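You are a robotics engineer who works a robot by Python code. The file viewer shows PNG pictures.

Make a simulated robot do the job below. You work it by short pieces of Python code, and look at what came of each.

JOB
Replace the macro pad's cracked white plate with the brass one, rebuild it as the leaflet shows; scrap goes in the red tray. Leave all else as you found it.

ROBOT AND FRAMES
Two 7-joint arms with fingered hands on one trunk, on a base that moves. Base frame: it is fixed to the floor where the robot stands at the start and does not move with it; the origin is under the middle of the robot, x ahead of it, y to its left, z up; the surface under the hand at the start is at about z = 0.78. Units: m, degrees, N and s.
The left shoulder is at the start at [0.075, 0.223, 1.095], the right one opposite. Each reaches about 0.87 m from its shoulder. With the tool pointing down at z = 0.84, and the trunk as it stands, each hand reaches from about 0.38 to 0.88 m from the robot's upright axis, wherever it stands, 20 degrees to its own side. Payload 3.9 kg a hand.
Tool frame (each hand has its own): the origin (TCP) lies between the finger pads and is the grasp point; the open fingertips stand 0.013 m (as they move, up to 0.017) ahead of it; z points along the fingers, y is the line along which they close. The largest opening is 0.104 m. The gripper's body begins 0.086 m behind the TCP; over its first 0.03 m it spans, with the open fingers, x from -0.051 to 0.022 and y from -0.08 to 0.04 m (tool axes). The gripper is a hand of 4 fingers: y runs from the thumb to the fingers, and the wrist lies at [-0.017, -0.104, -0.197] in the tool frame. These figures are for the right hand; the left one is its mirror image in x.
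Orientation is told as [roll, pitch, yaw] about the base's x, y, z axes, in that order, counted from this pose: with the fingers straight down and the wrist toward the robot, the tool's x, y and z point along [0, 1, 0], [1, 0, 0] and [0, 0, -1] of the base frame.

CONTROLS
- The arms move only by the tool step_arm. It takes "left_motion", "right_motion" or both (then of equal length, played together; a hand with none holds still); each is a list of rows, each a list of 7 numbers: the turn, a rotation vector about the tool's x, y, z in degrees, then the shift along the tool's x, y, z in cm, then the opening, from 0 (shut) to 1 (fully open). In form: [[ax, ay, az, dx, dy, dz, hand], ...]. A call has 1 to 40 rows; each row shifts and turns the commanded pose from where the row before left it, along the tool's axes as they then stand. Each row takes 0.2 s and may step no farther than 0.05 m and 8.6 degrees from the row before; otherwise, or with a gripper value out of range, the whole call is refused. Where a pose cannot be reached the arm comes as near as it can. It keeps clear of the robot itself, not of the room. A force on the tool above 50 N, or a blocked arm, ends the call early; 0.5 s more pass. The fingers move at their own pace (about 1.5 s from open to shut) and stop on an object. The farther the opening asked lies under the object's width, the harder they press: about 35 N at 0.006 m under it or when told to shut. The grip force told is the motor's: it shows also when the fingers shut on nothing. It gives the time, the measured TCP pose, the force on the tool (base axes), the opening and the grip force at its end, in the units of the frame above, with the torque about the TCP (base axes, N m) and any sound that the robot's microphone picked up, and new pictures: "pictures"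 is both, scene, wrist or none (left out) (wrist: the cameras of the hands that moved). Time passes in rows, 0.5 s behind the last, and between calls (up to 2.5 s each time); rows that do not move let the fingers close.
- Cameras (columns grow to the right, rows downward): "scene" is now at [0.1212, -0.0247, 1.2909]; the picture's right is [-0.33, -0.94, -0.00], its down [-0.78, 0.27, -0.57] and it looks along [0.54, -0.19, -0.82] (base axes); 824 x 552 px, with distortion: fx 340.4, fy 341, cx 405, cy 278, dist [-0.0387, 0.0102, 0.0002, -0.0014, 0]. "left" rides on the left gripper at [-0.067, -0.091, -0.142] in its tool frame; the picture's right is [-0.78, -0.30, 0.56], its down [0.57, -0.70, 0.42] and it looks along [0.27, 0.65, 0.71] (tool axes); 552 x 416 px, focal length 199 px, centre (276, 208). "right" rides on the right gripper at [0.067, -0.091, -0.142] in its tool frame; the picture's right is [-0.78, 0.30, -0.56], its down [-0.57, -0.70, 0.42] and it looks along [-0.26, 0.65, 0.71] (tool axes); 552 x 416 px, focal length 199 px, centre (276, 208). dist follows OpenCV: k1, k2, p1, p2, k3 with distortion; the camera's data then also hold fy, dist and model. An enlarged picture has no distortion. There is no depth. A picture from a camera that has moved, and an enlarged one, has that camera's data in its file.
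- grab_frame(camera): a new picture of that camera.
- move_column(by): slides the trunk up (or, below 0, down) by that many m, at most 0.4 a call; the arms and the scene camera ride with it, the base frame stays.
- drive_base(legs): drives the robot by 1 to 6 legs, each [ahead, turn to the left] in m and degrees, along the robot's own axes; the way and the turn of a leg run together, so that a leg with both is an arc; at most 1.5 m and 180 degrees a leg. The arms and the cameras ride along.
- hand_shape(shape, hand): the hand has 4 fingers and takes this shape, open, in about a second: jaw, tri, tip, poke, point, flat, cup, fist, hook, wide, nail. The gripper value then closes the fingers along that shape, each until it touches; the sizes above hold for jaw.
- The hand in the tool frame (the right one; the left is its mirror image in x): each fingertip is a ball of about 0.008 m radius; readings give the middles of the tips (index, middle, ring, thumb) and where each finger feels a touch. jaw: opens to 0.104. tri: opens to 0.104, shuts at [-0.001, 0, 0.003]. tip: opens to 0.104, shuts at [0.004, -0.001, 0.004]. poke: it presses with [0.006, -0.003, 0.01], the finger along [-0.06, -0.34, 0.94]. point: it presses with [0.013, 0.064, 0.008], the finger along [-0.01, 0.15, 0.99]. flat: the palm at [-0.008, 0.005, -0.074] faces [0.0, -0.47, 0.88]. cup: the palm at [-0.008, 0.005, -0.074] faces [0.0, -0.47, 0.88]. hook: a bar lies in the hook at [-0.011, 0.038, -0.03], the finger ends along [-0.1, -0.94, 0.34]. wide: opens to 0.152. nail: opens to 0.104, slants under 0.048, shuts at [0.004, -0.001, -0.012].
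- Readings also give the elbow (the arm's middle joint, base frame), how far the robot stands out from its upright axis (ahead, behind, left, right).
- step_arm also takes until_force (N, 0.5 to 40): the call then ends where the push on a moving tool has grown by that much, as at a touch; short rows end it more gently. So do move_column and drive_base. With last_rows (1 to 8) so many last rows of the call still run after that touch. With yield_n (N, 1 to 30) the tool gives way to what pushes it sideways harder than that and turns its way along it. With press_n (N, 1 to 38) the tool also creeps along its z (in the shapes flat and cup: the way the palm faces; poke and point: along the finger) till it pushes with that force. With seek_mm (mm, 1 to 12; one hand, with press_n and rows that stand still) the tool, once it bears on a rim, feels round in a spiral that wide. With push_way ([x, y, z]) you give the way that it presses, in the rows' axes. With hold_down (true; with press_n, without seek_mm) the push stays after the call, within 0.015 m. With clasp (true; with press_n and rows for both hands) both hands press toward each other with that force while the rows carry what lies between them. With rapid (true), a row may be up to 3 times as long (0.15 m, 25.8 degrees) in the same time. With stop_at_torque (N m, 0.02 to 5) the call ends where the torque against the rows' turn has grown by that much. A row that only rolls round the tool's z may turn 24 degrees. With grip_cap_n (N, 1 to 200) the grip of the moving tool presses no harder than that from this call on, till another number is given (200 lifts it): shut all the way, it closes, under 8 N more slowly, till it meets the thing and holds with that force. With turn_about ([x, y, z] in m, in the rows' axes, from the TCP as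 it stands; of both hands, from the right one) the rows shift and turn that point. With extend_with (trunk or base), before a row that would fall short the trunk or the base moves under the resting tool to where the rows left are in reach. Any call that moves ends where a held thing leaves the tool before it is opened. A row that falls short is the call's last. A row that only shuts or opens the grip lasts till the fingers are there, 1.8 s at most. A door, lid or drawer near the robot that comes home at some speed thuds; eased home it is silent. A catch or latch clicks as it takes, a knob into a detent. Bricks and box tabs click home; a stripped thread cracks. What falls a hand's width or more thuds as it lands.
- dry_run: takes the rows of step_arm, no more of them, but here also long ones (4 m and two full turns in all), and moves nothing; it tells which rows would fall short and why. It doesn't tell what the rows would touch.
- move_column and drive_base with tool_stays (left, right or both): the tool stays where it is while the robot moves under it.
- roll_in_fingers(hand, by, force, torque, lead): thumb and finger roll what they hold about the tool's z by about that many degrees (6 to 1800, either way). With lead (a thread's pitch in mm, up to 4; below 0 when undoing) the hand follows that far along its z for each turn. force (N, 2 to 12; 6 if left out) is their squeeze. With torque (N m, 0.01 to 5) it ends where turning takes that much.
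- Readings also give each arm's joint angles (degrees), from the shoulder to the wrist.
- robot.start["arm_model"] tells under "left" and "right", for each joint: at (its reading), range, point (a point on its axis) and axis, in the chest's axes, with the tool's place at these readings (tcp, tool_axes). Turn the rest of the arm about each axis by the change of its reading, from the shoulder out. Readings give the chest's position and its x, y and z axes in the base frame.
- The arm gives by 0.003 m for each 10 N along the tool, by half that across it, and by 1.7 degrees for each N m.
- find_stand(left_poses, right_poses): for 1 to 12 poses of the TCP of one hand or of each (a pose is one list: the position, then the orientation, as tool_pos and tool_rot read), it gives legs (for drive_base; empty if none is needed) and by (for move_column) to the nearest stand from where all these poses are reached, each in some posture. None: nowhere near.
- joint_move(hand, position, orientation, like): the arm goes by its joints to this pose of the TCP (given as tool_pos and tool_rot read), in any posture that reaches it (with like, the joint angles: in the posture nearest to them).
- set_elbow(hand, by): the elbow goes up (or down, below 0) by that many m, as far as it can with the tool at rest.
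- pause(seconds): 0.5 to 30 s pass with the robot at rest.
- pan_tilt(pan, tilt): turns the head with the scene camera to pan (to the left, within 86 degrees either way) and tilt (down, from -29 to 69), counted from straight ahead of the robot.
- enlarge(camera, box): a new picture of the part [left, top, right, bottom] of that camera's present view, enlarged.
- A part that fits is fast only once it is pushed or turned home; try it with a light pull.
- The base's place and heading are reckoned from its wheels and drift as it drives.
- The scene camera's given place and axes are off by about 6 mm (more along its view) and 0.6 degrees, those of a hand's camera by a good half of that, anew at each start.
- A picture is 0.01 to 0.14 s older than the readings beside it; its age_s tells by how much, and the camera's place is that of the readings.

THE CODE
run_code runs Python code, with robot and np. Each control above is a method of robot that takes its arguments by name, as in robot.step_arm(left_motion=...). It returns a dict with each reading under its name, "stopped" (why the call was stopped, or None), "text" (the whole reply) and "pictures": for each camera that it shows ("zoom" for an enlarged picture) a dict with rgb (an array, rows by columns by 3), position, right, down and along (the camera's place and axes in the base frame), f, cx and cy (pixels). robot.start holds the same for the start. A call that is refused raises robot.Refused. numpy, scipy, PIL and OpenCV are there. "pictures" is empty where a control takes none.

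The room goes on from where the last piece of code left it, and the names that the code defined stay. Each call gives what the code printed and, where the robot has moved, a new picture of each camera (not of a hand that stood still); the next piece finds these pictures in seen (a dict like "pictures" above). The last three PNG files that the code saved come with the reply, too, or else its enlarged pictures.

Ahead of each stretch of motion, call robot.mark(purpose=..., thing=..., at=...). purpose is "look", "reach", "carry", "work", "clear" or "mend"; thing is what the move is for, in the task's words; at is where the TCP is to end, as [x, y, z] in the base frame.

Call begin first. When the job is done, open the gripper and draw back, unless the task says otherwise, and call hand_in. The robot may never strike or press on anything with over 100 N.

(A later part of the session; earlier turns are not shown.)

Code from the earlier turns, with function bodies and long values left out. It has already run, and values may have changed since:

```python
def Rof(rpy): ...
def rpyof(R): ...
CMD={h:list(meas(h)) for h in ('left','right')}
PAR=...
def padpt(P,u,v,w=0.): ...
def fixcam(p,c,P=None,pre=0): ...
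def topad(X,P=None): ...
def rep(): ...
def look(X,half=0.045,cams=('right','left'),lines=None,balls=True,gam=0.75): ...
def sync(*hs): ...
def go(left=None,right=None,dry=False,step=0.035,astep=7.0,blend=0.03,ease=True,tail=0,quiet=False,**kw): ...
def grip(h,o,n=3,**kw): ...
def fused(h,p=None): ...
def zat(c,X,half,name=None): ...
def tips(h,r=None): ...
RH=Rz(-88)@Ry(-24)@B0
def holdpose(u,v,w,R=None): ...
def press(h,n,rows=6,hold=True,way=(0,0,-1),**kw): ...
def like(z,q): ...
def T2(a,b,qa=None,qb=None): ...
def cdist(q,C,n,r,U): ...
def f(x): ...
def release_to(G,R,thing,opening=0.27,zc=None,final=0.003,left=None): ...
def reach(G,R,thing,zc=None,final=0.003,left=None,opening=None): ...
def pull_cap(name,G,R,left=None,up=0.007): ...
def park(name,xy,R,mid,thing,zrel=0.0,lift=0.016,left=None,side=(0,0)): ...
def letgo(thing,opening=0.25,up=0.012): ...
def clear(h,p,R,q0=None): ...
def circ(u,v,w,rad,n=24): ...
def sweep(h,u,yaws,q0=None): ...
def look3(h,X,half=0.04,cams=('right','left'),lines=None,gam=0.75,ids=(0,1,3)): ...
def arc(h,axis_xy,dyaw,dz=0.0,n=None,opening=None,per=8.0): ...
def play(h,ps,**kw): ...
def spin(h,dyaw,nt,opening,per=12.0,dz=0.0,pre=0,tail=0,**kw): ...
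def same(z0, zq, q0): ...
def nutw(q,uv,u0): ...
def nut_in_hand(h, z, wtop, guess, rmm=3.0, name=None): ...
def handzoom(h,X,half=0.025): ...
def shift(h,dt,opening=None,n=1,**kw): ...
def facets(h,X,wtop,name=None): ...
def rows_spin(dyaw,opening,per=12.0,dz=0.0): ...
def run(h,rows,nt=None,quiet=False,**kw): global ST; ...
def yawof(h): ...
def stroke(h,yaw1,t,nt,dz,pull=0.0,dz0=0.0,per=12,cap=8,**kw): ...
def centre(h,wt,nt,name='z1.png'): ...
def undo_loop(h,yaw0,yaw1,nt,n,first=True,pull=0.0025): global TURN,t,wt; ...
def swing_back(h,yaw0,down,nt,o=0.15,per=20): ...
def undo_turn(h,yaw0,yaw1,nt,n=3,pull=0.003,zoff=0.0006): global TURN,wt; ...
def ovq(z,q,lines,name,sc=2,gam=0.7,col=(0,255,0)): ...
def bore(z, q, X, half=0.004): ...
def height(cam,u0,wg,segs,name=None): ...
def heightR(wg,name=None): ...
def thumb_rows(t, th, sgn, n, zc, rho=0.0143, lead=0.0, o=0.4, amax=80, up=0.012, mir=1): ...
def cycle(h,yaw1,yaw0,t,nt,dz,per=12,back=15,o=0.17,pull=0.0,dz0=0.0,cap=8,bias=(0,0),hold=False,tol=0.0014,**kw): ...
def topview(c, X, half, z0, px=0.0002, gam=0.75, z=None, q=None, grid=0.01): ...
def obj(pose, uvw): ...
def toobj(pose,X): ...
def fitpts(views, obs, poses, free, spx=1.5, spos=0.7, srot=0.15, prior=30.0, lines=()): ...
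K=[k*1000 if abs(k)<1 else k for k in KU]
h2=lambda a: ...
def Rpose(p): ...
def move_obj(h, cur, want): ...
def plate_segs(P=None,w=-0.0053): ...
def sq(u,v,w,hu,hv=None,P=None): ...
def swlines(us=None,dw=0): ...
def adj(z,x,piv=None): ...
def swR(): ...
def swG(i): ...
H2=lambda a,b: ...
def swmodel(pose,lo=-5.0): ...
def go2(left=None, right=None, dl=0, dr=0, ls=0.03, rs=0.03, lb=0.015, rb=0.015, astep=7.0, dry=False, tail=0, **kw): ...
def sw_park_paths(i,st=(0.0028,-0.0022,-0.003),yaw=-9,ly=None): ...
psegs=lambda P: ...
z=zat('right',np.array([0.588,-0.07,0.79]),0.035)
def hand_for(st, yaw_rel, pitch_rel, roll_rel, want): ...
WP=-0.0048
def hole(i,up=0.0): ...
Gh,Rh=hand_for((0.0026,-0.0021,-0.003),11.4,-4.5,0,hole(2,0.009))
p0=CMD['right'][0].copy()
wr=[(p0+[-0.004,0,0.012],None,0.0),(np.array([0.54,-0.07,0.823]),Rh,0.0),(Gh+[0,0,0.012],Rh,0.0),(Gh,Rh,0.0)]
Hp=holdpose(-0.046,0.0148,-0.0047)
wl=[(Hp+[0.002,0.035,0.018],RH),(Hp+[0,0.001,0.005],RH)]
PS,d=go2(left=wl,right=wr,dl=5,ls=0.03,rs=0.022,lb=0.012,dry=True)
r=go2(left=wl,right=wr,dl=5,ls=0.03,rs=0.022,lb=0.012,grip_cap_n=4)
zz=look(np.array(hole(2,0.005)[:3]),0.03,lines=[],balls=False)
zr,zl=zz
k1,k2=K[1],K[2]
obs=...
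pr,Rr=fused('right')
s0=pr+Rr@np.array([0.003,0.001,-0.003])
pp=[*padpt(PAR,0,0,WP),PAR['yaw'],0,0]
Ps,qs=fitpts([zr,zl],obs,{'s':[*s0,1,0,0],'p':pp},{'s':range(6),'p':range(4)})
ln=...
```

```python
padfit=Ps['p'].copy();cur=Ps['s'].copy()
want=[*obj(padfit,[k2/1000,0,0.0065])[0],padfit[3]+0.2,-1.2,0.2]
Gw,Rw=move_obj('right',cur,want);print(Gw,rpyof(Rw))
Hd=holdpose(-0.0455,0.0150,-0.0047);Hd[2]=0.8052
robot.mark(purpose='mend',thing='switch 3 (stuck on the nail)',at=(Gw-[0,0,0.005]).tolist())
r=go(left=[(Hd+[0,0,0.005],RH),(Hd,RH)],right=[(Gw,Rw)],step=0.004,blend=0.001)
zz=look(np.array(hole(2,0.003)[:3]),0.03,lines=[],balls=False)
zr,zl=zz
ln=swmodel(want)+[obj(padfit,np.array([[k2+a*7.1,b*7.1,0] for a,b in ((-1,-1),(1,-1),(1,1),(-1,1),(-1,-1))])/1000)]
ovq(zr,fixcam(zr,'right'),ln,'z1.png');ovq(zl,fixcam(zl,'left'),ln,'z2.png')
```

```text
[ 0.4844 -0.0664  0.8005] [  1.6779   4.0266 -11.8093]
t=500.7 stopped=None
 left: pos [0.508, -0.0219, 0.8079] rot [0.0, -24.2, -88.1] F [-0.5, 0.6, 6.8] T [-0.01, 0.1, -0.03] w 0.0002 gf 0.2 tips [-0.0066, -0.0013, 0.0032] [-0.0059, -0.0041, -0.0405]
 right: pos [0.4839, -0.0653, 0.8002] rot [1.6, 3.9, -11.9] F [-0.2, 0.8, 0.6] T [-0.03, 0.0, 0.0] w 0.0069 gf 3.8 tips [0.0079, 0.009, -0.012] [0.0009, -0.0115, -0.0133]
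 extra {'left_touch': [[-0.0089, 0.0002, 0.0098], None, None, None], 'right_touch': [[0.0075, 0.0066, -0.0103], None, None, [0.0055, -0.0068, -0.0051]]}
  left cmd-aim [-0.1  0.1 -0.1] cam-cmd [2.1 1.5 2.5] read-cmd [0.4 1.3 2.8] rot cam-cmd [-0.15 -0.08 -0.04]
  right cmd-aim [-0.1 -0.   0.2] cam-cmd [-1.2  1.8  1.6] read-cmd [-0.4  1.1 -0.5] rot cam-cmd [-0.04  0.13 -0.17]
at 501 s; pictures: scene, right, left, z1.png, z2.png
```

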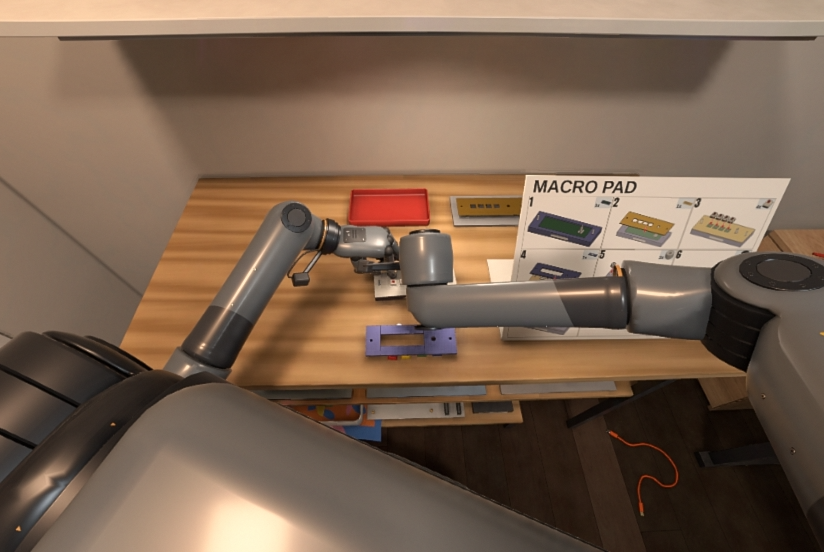

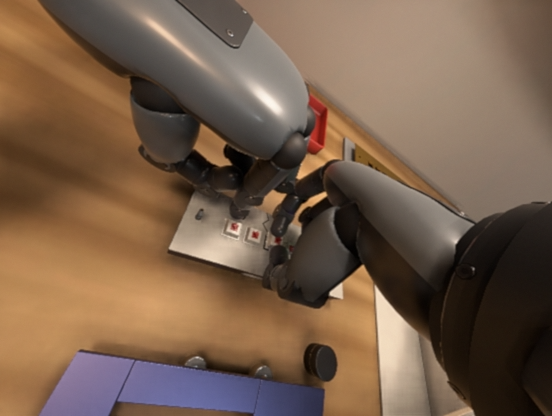

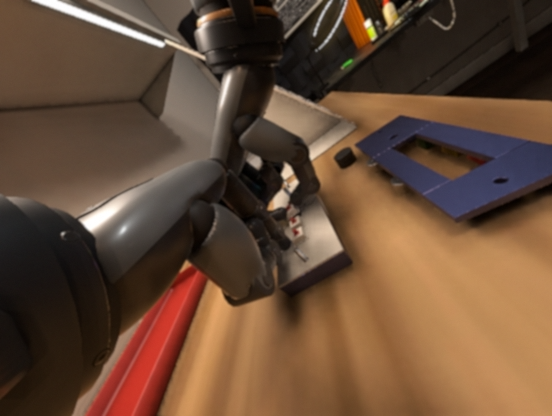

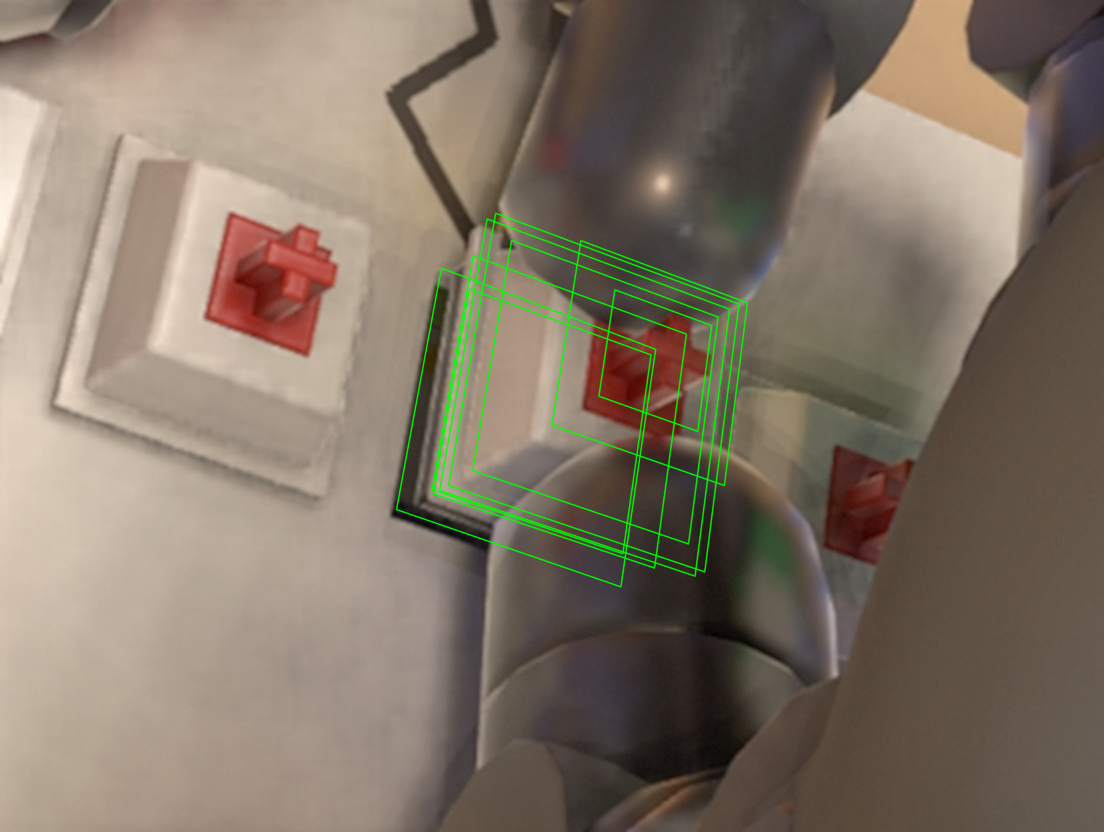

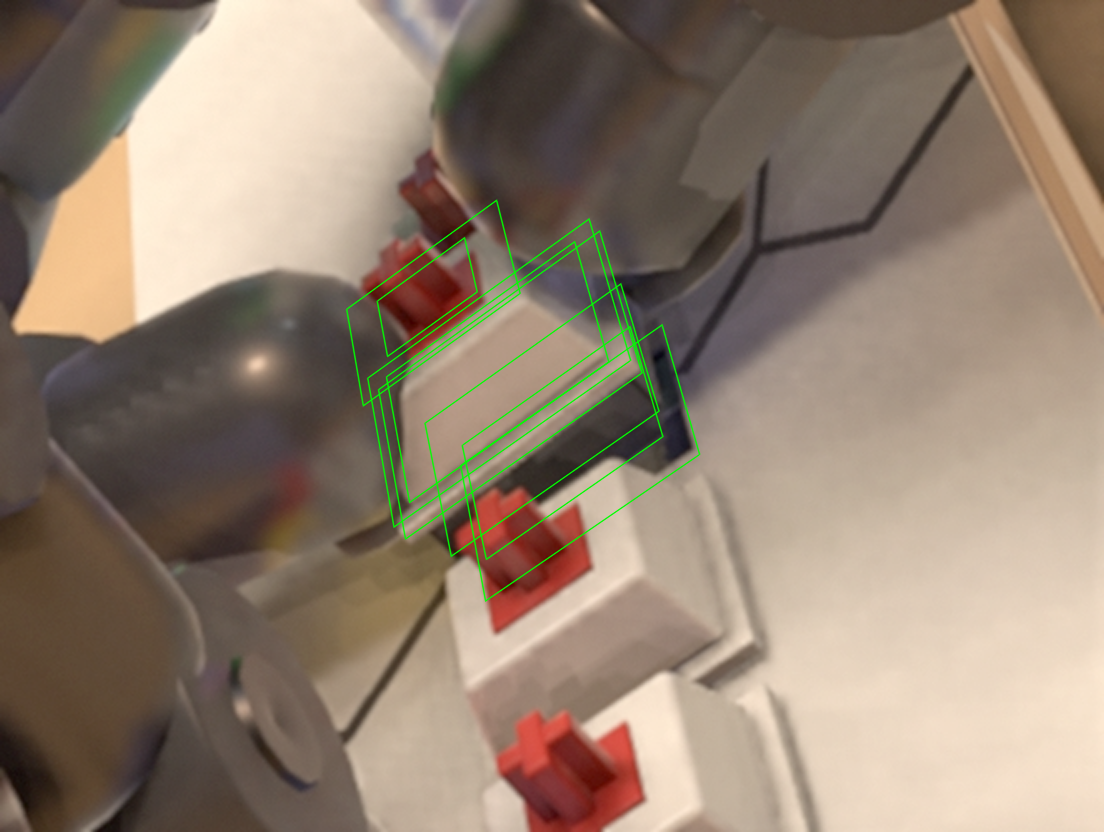

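```python
p0=CMD['right'][0].copy()
r=go(right=[(p0+[0.0002,-0.0002,-0.0043],None)],step=0.002,tail=1)
print(r['right_fingertips'],r['left_wrist_force'])
zz=look(np.array(hole(2,0.003)[:3]),0.03,lines=[],balls=False)
```

```text
t=502.0 stopped=None
 right: pos [0.4849, -0.0645, 0.7962] rot [1.6, 3.9, -11.9] F [0.7, -0.3, -1.2] T [0.02, 0.02, 0.0] w 0.0068 gf 4.0 tips [0.0079, 0.009, -0.012] [0.0009, -0.0115, -0.0133]
 extra {'left_touch': [[-0.0093, 0.0007, 0.0099], None, None, None], 'right_touch': [[0.0069, 0.0064, -0.0092], None, None, [0.0057, -0.0076, -0.0055]]}
  right cmd-aim [ 0.  -0.1 -0.2] cam-cmd [-0.  -0.1  0.7] read-cmd [ 0.4  2.2 -0. ] rot cam-cmd [-0.07  0.02 -0.08]
[[0.0079, 0.009, -0.012], [-0.0099, -0.0031, -0.0527], [-0.0299, -0.0063, -0.0612], [0.0009, -0.0115, -0.0133]] [-0.2, 0.9, 6.5]
at 502 s; pictures: scene, right, z1.png, z2.png
```

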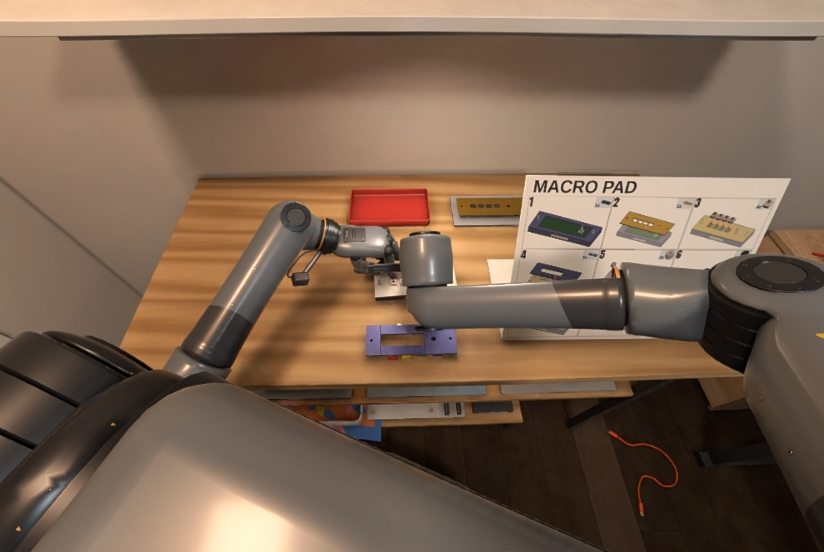

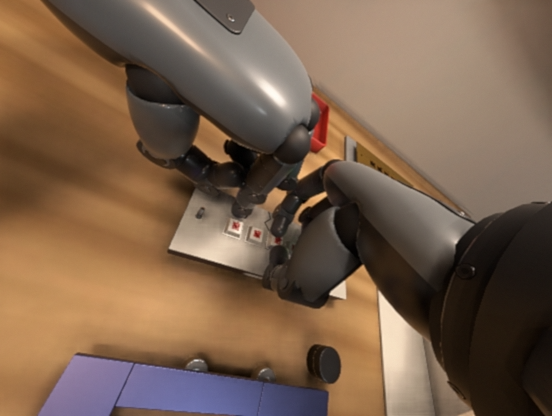

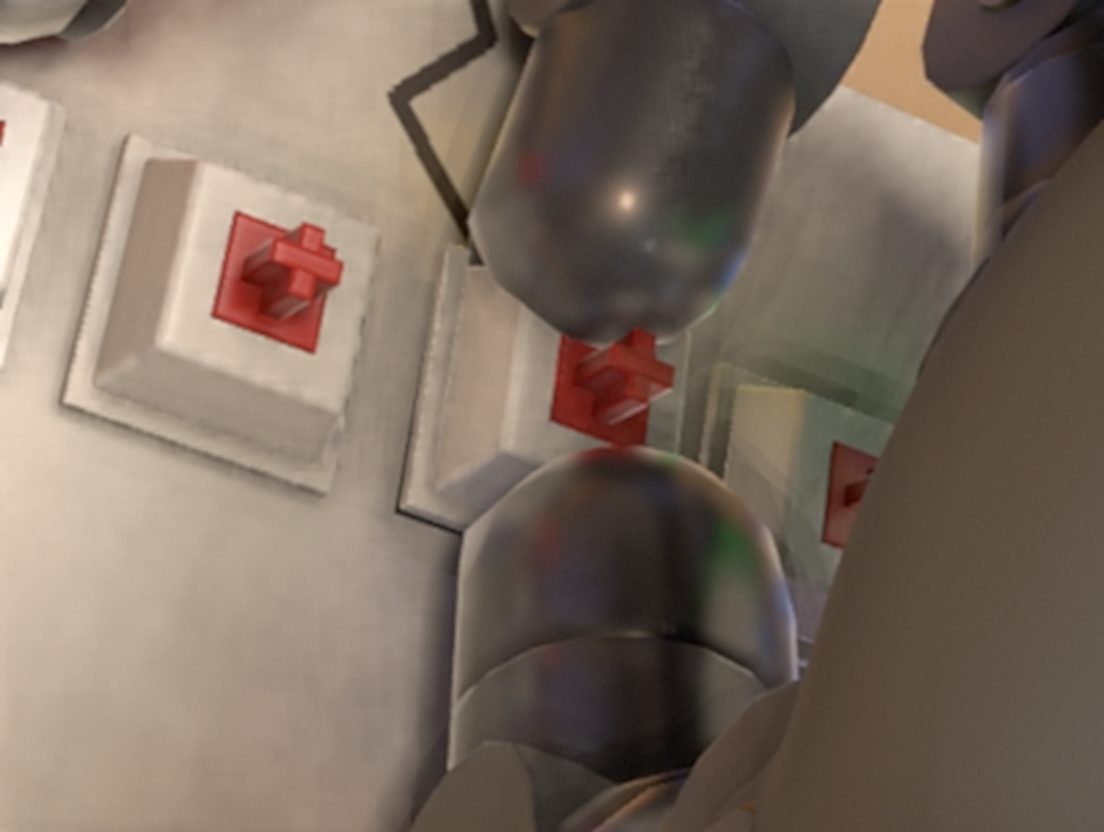

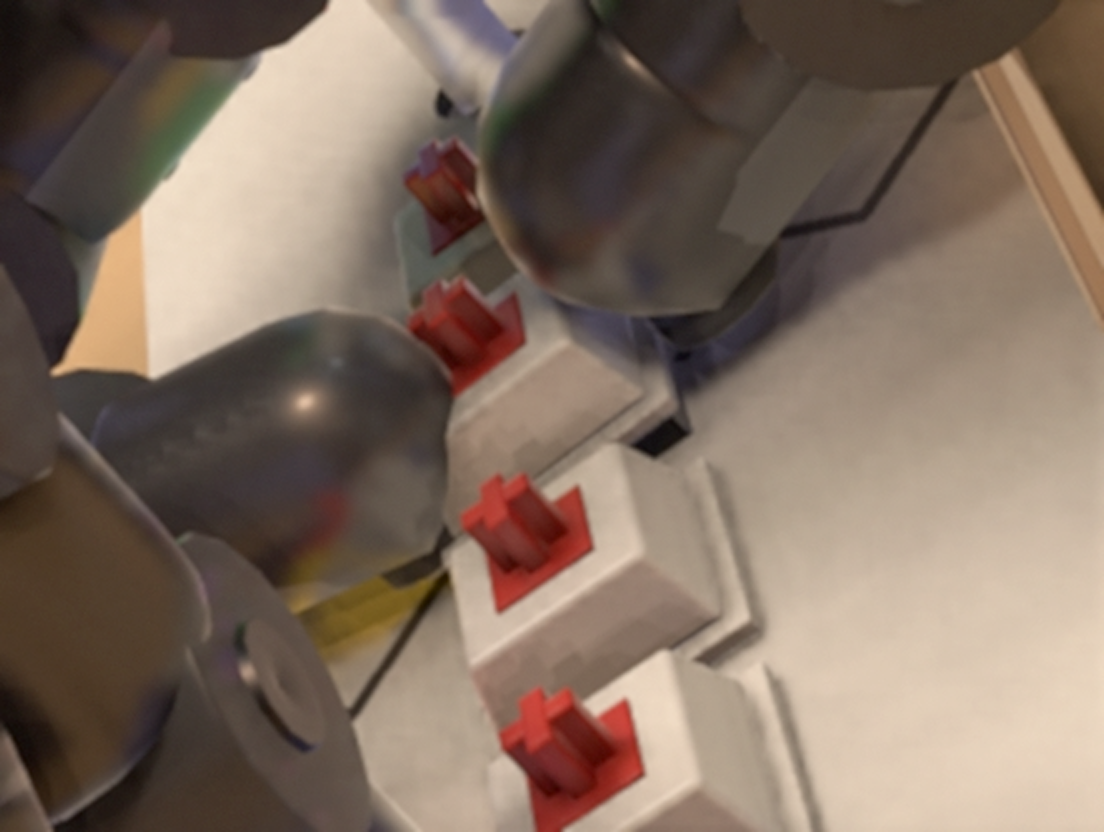

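```python
r=run('right',[[0,0,0,0,0,0.07,0.0],[0,0,0,0,0,0,0.24]],grip_cap_n=15)
print(r['right_fingertips'],r['left_wrist_force'])
zz=look(np.array(hole(2,0.003)[:3]),0.035,lines=[],balls=False)
```

```text
t=503.7 stopped=None
 right: pos [0.4849, -0.0641, 0.7959] rot [1.6, 3.9, -11.9] F [0.4, -0.1, 1.2] T [0.02, 0.0, 0.05] w 0.028 gf 0.0 tips [0.0088, 0.0209, -0.0122] [-0.0003, -0.0227, -0.0128]
 extra {'left_touch': [[-0.009, 0.0016, 0.0096], None, None, None], 'right_touch': [[0.0093, 0.0216, -0.0034], None, None, None]}
[[0.0088, 0.0209, -0.0122], [-0.0112, -0.0037, -0.0461], [-0.0296, -0.0075, -0.054], [-0.0003, -0.0227, -0.0128]] [-0.5, 1.6, 5.4]
at 504 s; pictures: scene, right, z1.png, z2.png
```

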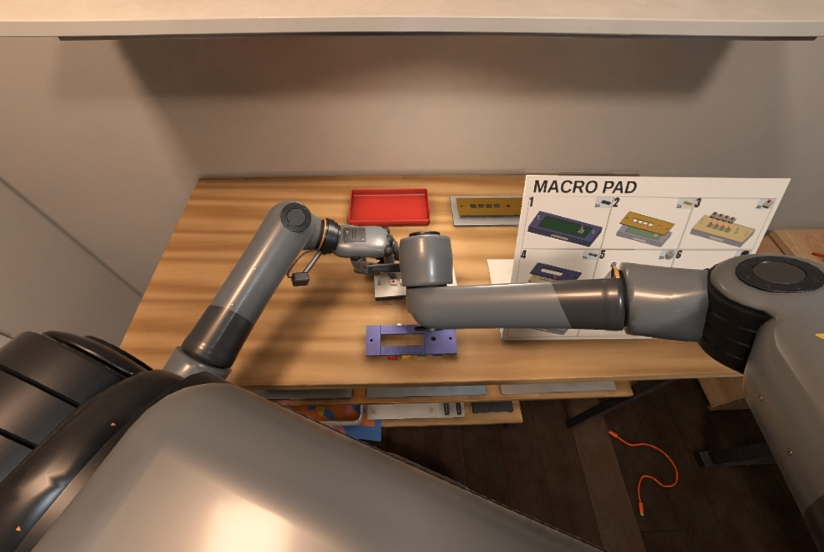

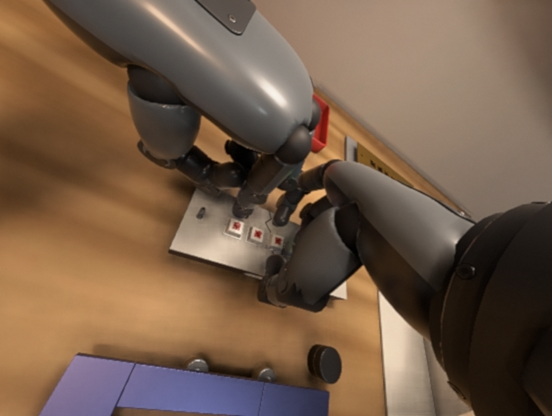

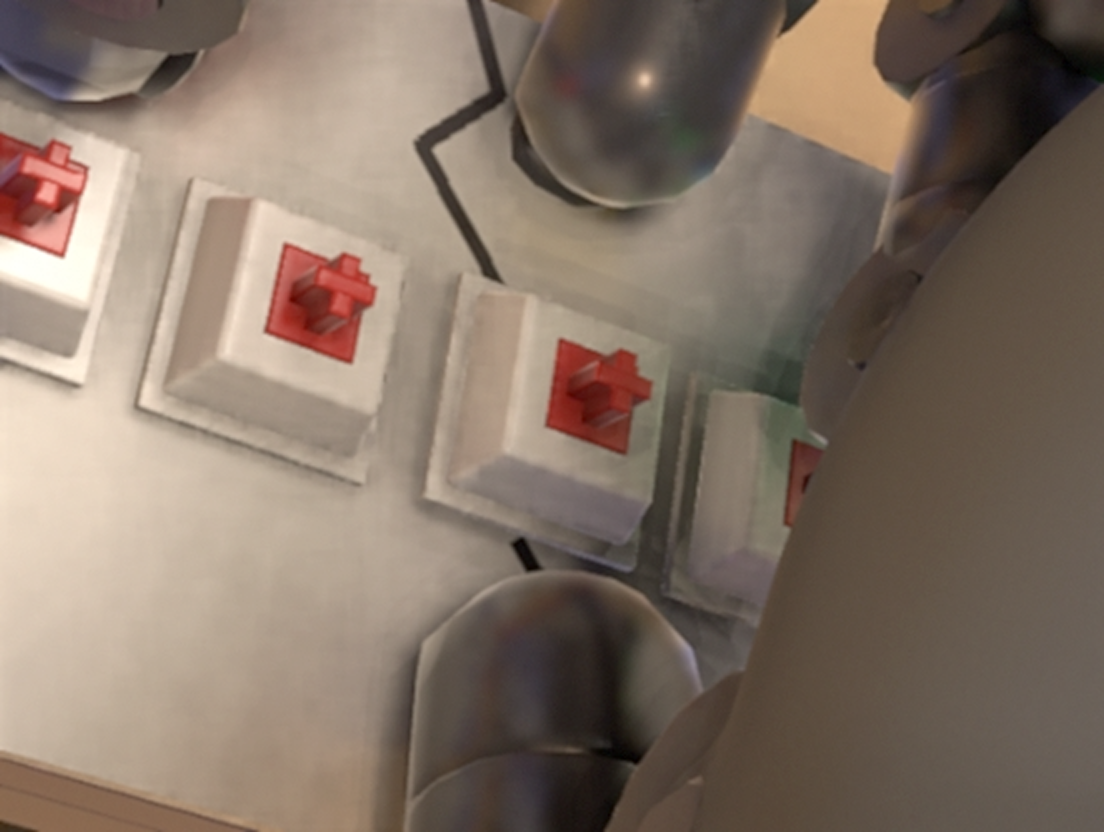

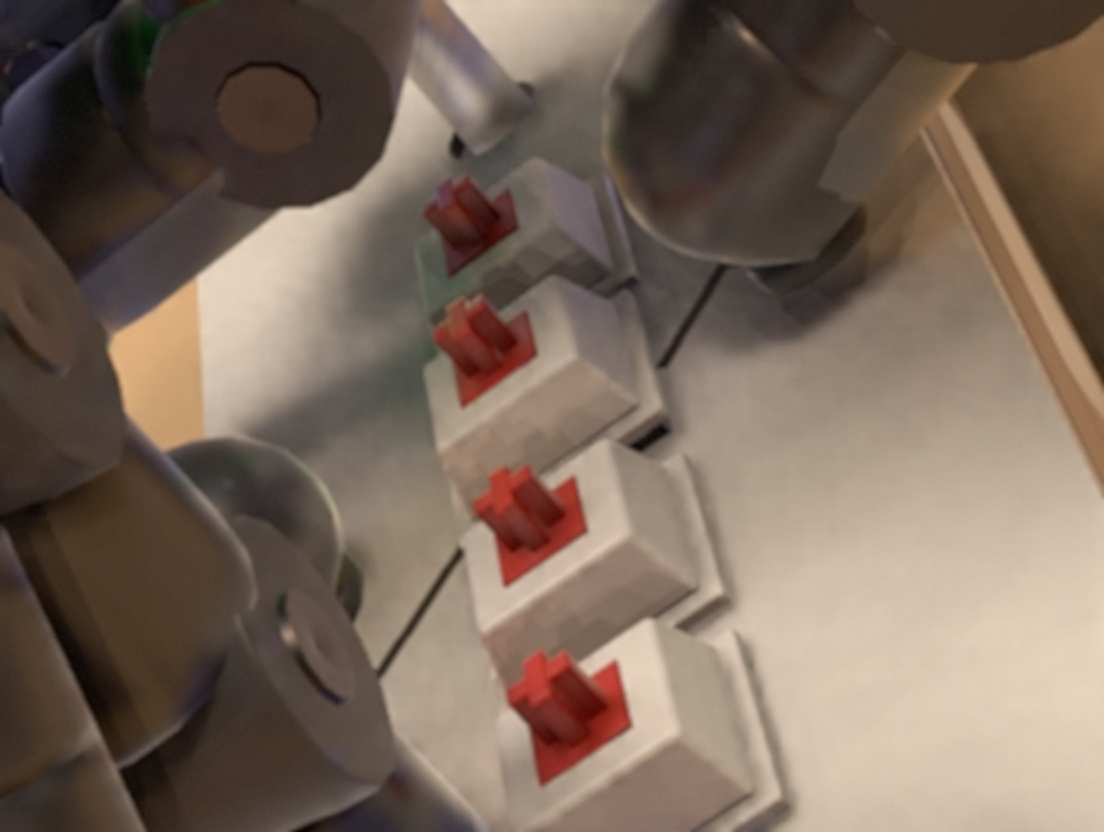

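```python
PAR.update(cx=0.4872,cy=-0.0703,yaw=1.05)
RS=swR();G=swG(3);print(G,CMD['right'][0])
Hd=CMD['left'][0].copy();Hd[2]=0.8032
robot.mark(purpose='reach',thing='switch 4',at=G.tolist())
p0=CMD['right'][0].copy()
r=go(left=[(Hd,RH)],right=[(p0+[0.001,-0.002,0.003],None,0.22),(G+[0,0.002,0.003],RS,0.2),(G+[0,0,0.0003],RS,0.2)],step=0.008,blend=0.002)
print(r['right_fingertips']);print(topad(tips('right')[0]),topad(tips('right')[3]))
zz=look(padpt(PAR,K[3]/1000,0,0),0.035,lines=swlines([K[3]],0.0),balls=False)
```

```text
[ 0.4885 -0.0878  0.7952] [ 0.4849 -0.0661  0.7957]
t=505.3 stopped=None
 left: pos [0.5086, -0.0214, 0.8093] rot [0.1, -24.2, -88.1] F [1.0, 4.2, 9.5] T [-0.04, 0.1, -0.03] w 0.0002 gf 0.0 tips [-0.0069, 0.001, 0.0023] [-0.0059, -0.0041, -0.0405]
 right: pos [0.4883, -0.0866, 0.7949] rot [0.0, 0.0, -8.6] F [-0.4, -0.1, -0.1] T [0.01, -0.03, 0.03] w 0.0215 gf 0.0 tips [0.0095, 0.0168, -0.0121] [-0.0005, -0.0199, -0.0132]
 extra {'left_touch': [[-0.0094, 0.0022, 0.0099], None, None, None]}
  left cmd-aim [ 0.1 -0.4 -0.2] cam-cmd [-0.2  1.3  4.2] read-cmd [1.  2.2 6.3] rot cam-cmd [-0.21 -0.07 -0.17]
  right cmd-aim [-0.2 -0.2 -0.1] cam-cmd [-1.5  0.7  1.3] read-cmd [-0.   1.4 -0.5] rot cam-cmd [-0.11  0.1   0.22]
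[[0.0095, 0.0168, -0.0121], [-0.0112, -0.0037, -0.0461], [-0.0296, -0.0075, -0.054], [-0.0005, -0.0199, -0.0132]]
[10.4746 18.6914  3.6   ] [ 14.0995 -19.1726   4.7276]
at 505 s; pictures: scene, right, z1.png, z2.png
```

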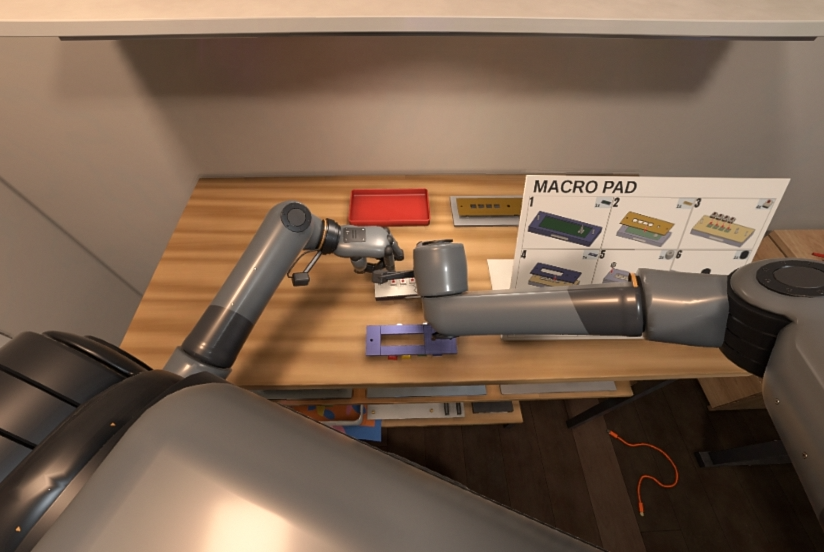

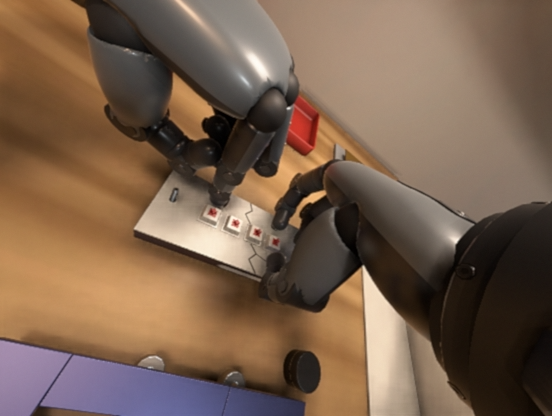

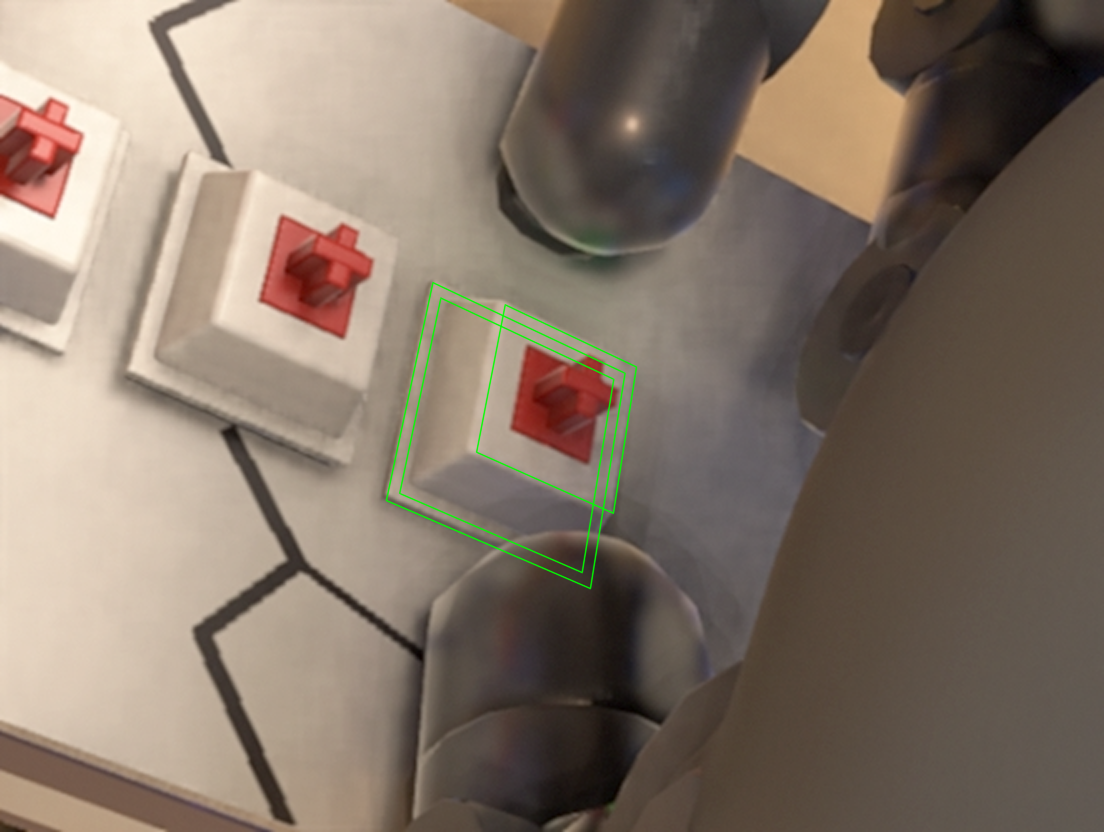

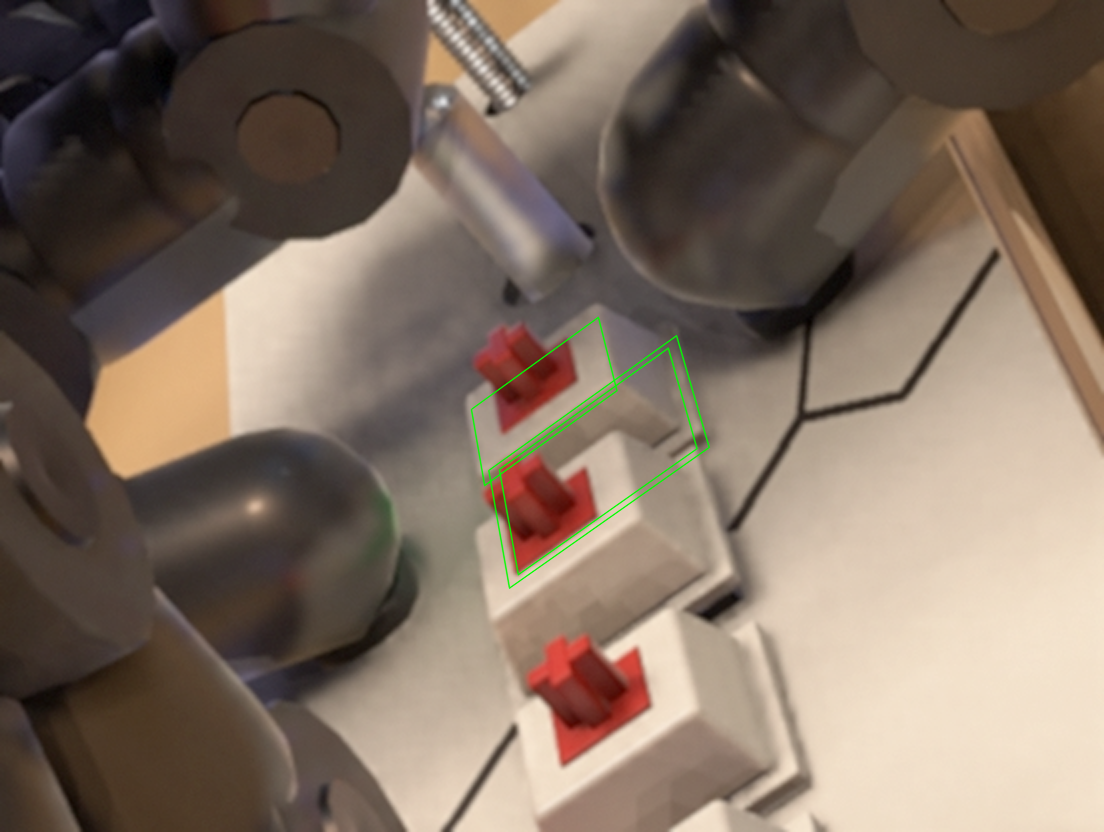

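```python
robot.mark(purpose='work',thing='switch 4',at=(G+[0,0,0.005]).tolist())
r=grip('right',0.0,6,grip_cap_n=13,press_n=4);sync('right')
print(r['right_fingertips'],CMD['right'][0],r['left_wrist_force'])
p0=CMD['right'][0].copy()
r=go(left=[(CMD['left'][0]+[0,0.0012,0],None)],right=[(np.array([p0[0],p0[1],0.7998]),None)],step=0.003)
print(r['right_fingertips'])
zz=look(padpt(PAR,K[3]/1000,0,0),0.035,lines=[],balls=False)
```

```text
t=508.0 stopped=None
 right: pos [0.487, -0.0872, 0.7966] rot [0.1, 0.0, -8.6] F [1.1, -0.6, 5.8] T [0.05, 0.01, -0.04] w 0.0088 gf 12.7 tips [0.0074, 0.0101, -0.0113] [0.001, -0.0146, -0.0125]
 extra {'left_mean force': [0.24, 4.29, 9.81], 'left_touch': [[-0.0098, 0.0035, 0.0096], None, None, None], 'right_mean force': [1.38, 0.49, 3.98], 'right_touch': [[0.003, 0.0057, -0.0051], None, None, [0.0028, -0.0101, -0.0053]]}
[[0.0074, 0.0101, -0.0113], [-0.0108, -0.0022, -0.057], [-0.0302, -0.0054, -0.0635], [0.001, -0.0146, -0.0125]] [ 0.488  -0.0875  0.7936] [0.8, 3.8, 8.6]
t=509.2 stopped=None
 left: pos [0.508, -0.0213, 0.8075] rot [0.0, -24.3, -88.2] F [0.4, 3.5, 10.2] T [-0.02, 0.08, -0.05] w 0.0002 gf 0.2 tips [-0.0067, 0.0025, 0.0042] [-0.0059, -0.0041, -0.0405]
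 right: pos [0.4881, -0.0856, 0.7991] rot [0.0, 0.1, -8.6] F [1.2, 2.0, -2.4] T [-0.04, 0.01, 0.02] w 0.005 gf 13.1 tips [0.0082, 0.0096, -0.0104] [0.0003, -0.0146, -0.013]
 extra {'left_touch': [[-0.0088, 0.0028, 0.0121], None, None, None], 'right_touch': [[0.0027, 0.0038, -0.004], None, None, [0.0048, -0.0093, -0.0042]]}
  left cmd-aim [-0.1  0.4  0.2] cam-cmd [1.6 1.  3.7] read-cmd [0.5 0.7 4.3] rot cam-cmd [-0.24 -0.05 -0.24]
  right cmd-aim [ 0.1 -0.3  0.1] cam-cmd [-1.5 -0.2 -1. ] read-cmd [-0.1  2.2 -0.8] rot cam-cmd [-0.09  0.17  0.26]
[[0.0082, 0.0096, -0.0104], [-0.0108, -0.0022, -0.057], [-0.0302, -0.0054, -0.0635], [0.0003, -0.0146, -0.013]]
at 509 s; pictures: scene, right, z1.png, z2.png
```

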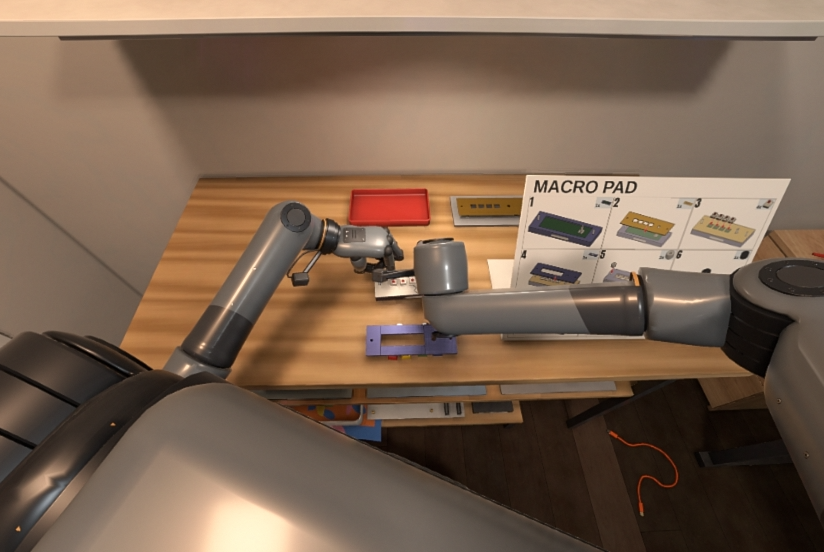

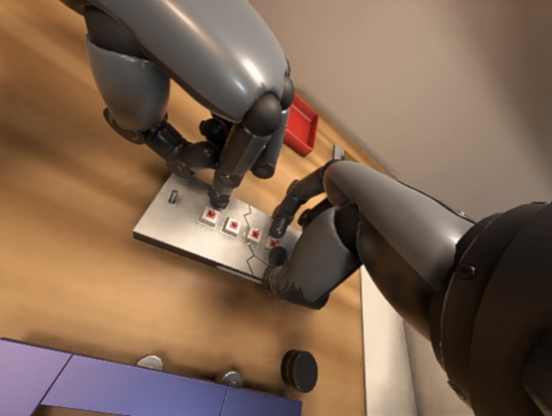

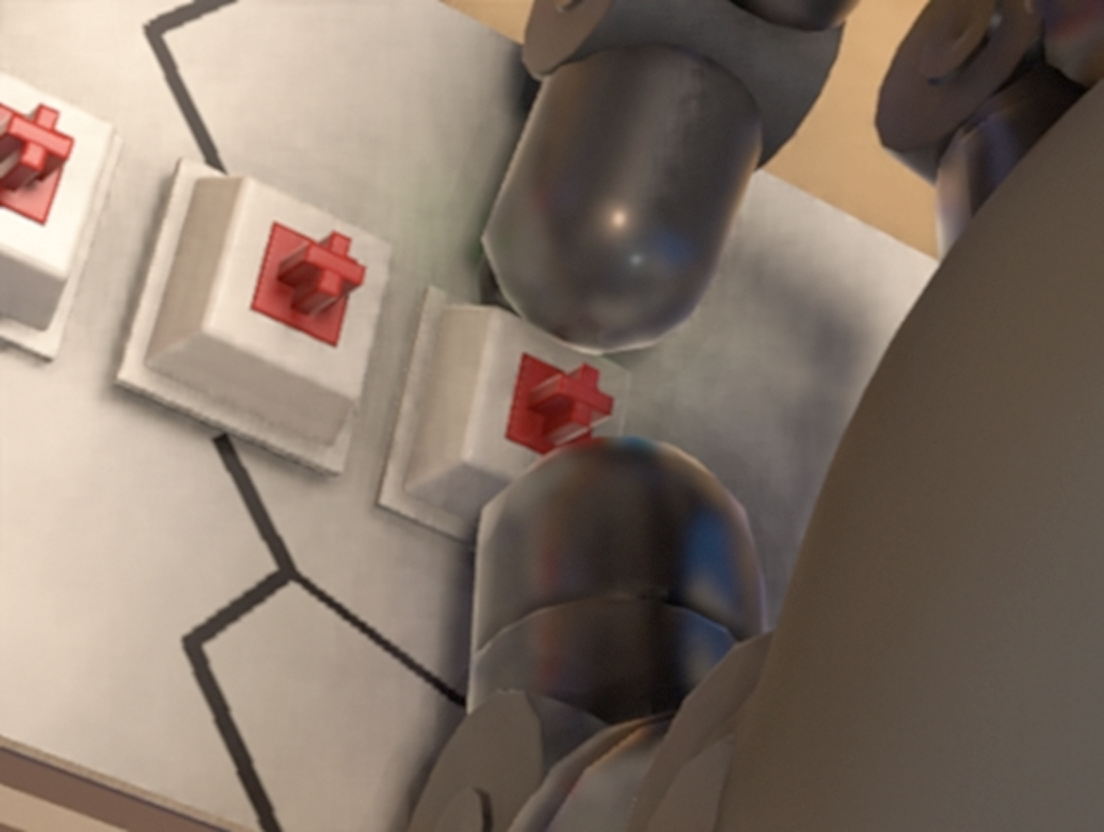

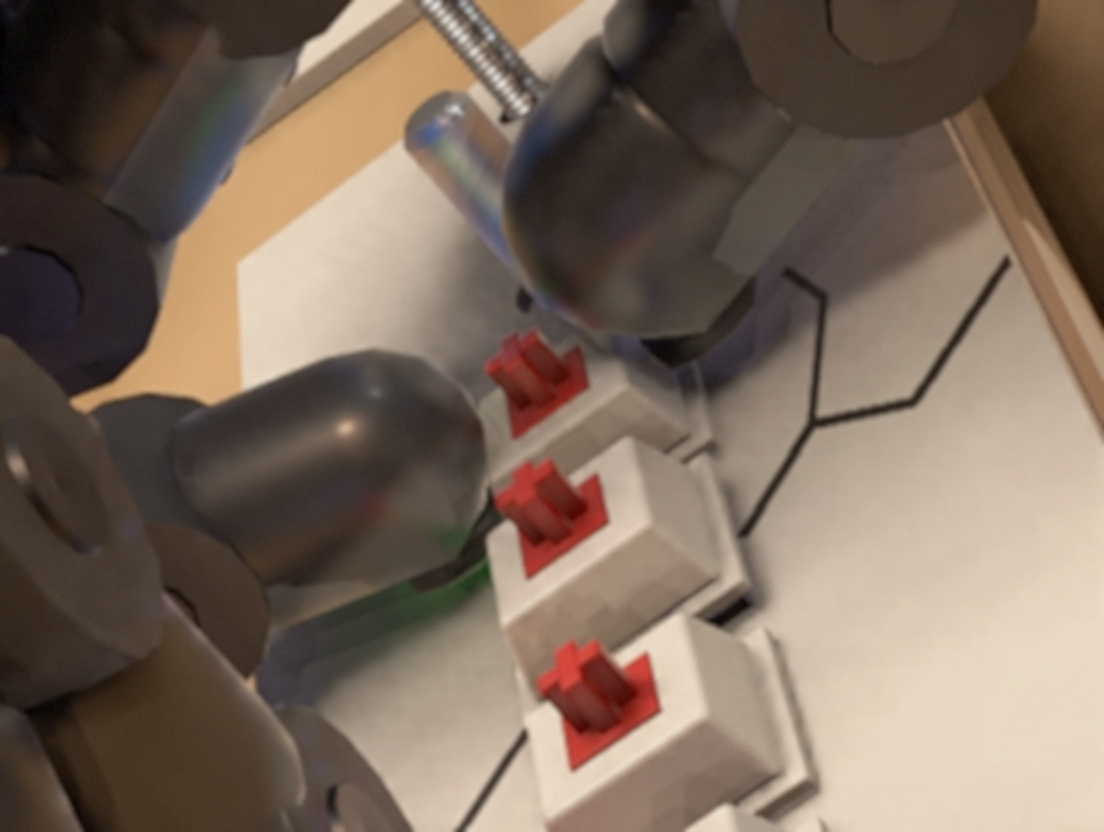

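```python
G=swG(3)+[0.0003,-0.0003,0]
p0=CMD['right'][0].copy()
robot.mark(purpose='mend',thing='switch 4',at=G.tolist())
r=go(right=[(p0,None,0.17),(G+[0,0,-0.0012],RS,0.17)],step=0.004,blend=0.001)
r=press('right',4,2,hold=False)
print(r['right_fingertips'],CMD['right'][0])
robot.mark(purpose='work',thing='switch 4',at=(G+[0,0,0.005]).tolist())
r=grip('right',0.0,4,grip_cap_n=6,press_n=4);sync('right')
print(r['right_fingertips'],CMD['right'][0],r['left_wrist_force'])
zz=look(padpt(PAR,K[3]/1000,0,0),0.025,lines=[],balls=False)
```

```text
t=510.9 stopped=None
 right: pos [0.4877, -0.0877, 0.7946] rot [-0.1, -0.1, -8.7] F [1.4, 0.4, 3.0] T [0.01, -0.04, 0.0] w 0.0182 gf 0.1 tips [0.0093, 0.0162, -0.0121] [0.0008, -0.0181, -0.013]
 extra {'left_touch': [[-0.0095, 0.0033, 0.0109], None, None, None], 'right_touch': [[0.0087, 0.0139, -0.0039], None, None, None]}
  right cmd-aim [ 0.1 -0.  -0.6] cam-cmd [-0.9  0.1  2.1] read-cmd [-1.3  0.4  1.2] rot cam-cmd [-0.09 -0.1   0.27]
t=511.7 stopped=None
 right: pos [0.4878, -0.0878, 0.7941] rot [0.0, -0.1, -8.7] F [0.2, -0.3, 2.9] T [0.04, -0.02, 0.01] w 0.0188 gf 0.0 tips [0.0093, 0.0162, -0.0121] [0.0005, -0.0162, -0.0141]
 extra {'left_mean force': [0.27, 3.39, 9.45], 'left_touch': [[-0.0097, 0.0025, 0.0109], None, None, None], 'right_mean force': [0.69, -0.08, 3.6], 'right_touch': [[0.0086, 0.0157, -0.005], None, None, [0.0055, -0.0119, -0.0049]]}
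[[0.0093, 0.0162, -0.0121], [-0.0111, -0.0042, -0.0464], [-0.0298, -0.0071, -0.0539], [0.0005, -0.0162, -0.0141]] [ 0.4886 -0.0883  0.7927]
t=513.0 stopped=None
 right: pos [0.4879, -0.0878, 0.7941] rot [0.0, 0.0, -8.7] F [1.2, 1.1, 3.8] T [0.01, -0.02, -0.05] w 0.0102 gf 5.7 tips [0.0076, 0.0101, -0.0118] [0.001, -0.0154, -0.014]
 extra {'left_mean force': [0.28, 3.18, 9.11], 'left_touch': [[-0.0094, 0.0028, 0.0102], None, None, None], 'right_mean force': [0.6, 0.21, 3.76], 'right_touch': [[0.0051, 0.0064, -0.0056], None, None, [0.0005, -0.0101, -0.0061]]}
[[0.0076, 0.0101, -0.0118], [-0.0108, -0.0049, -0.0504], [-0.0296, -0.0074, -0.0574], [0.001, -0.0154, -0.014]] [ 0.489  -0.0883  0.7926] [-0.4, 3.2, 8.8]
at 513 s; pictures: scene, right, z1.png, z2.png
```

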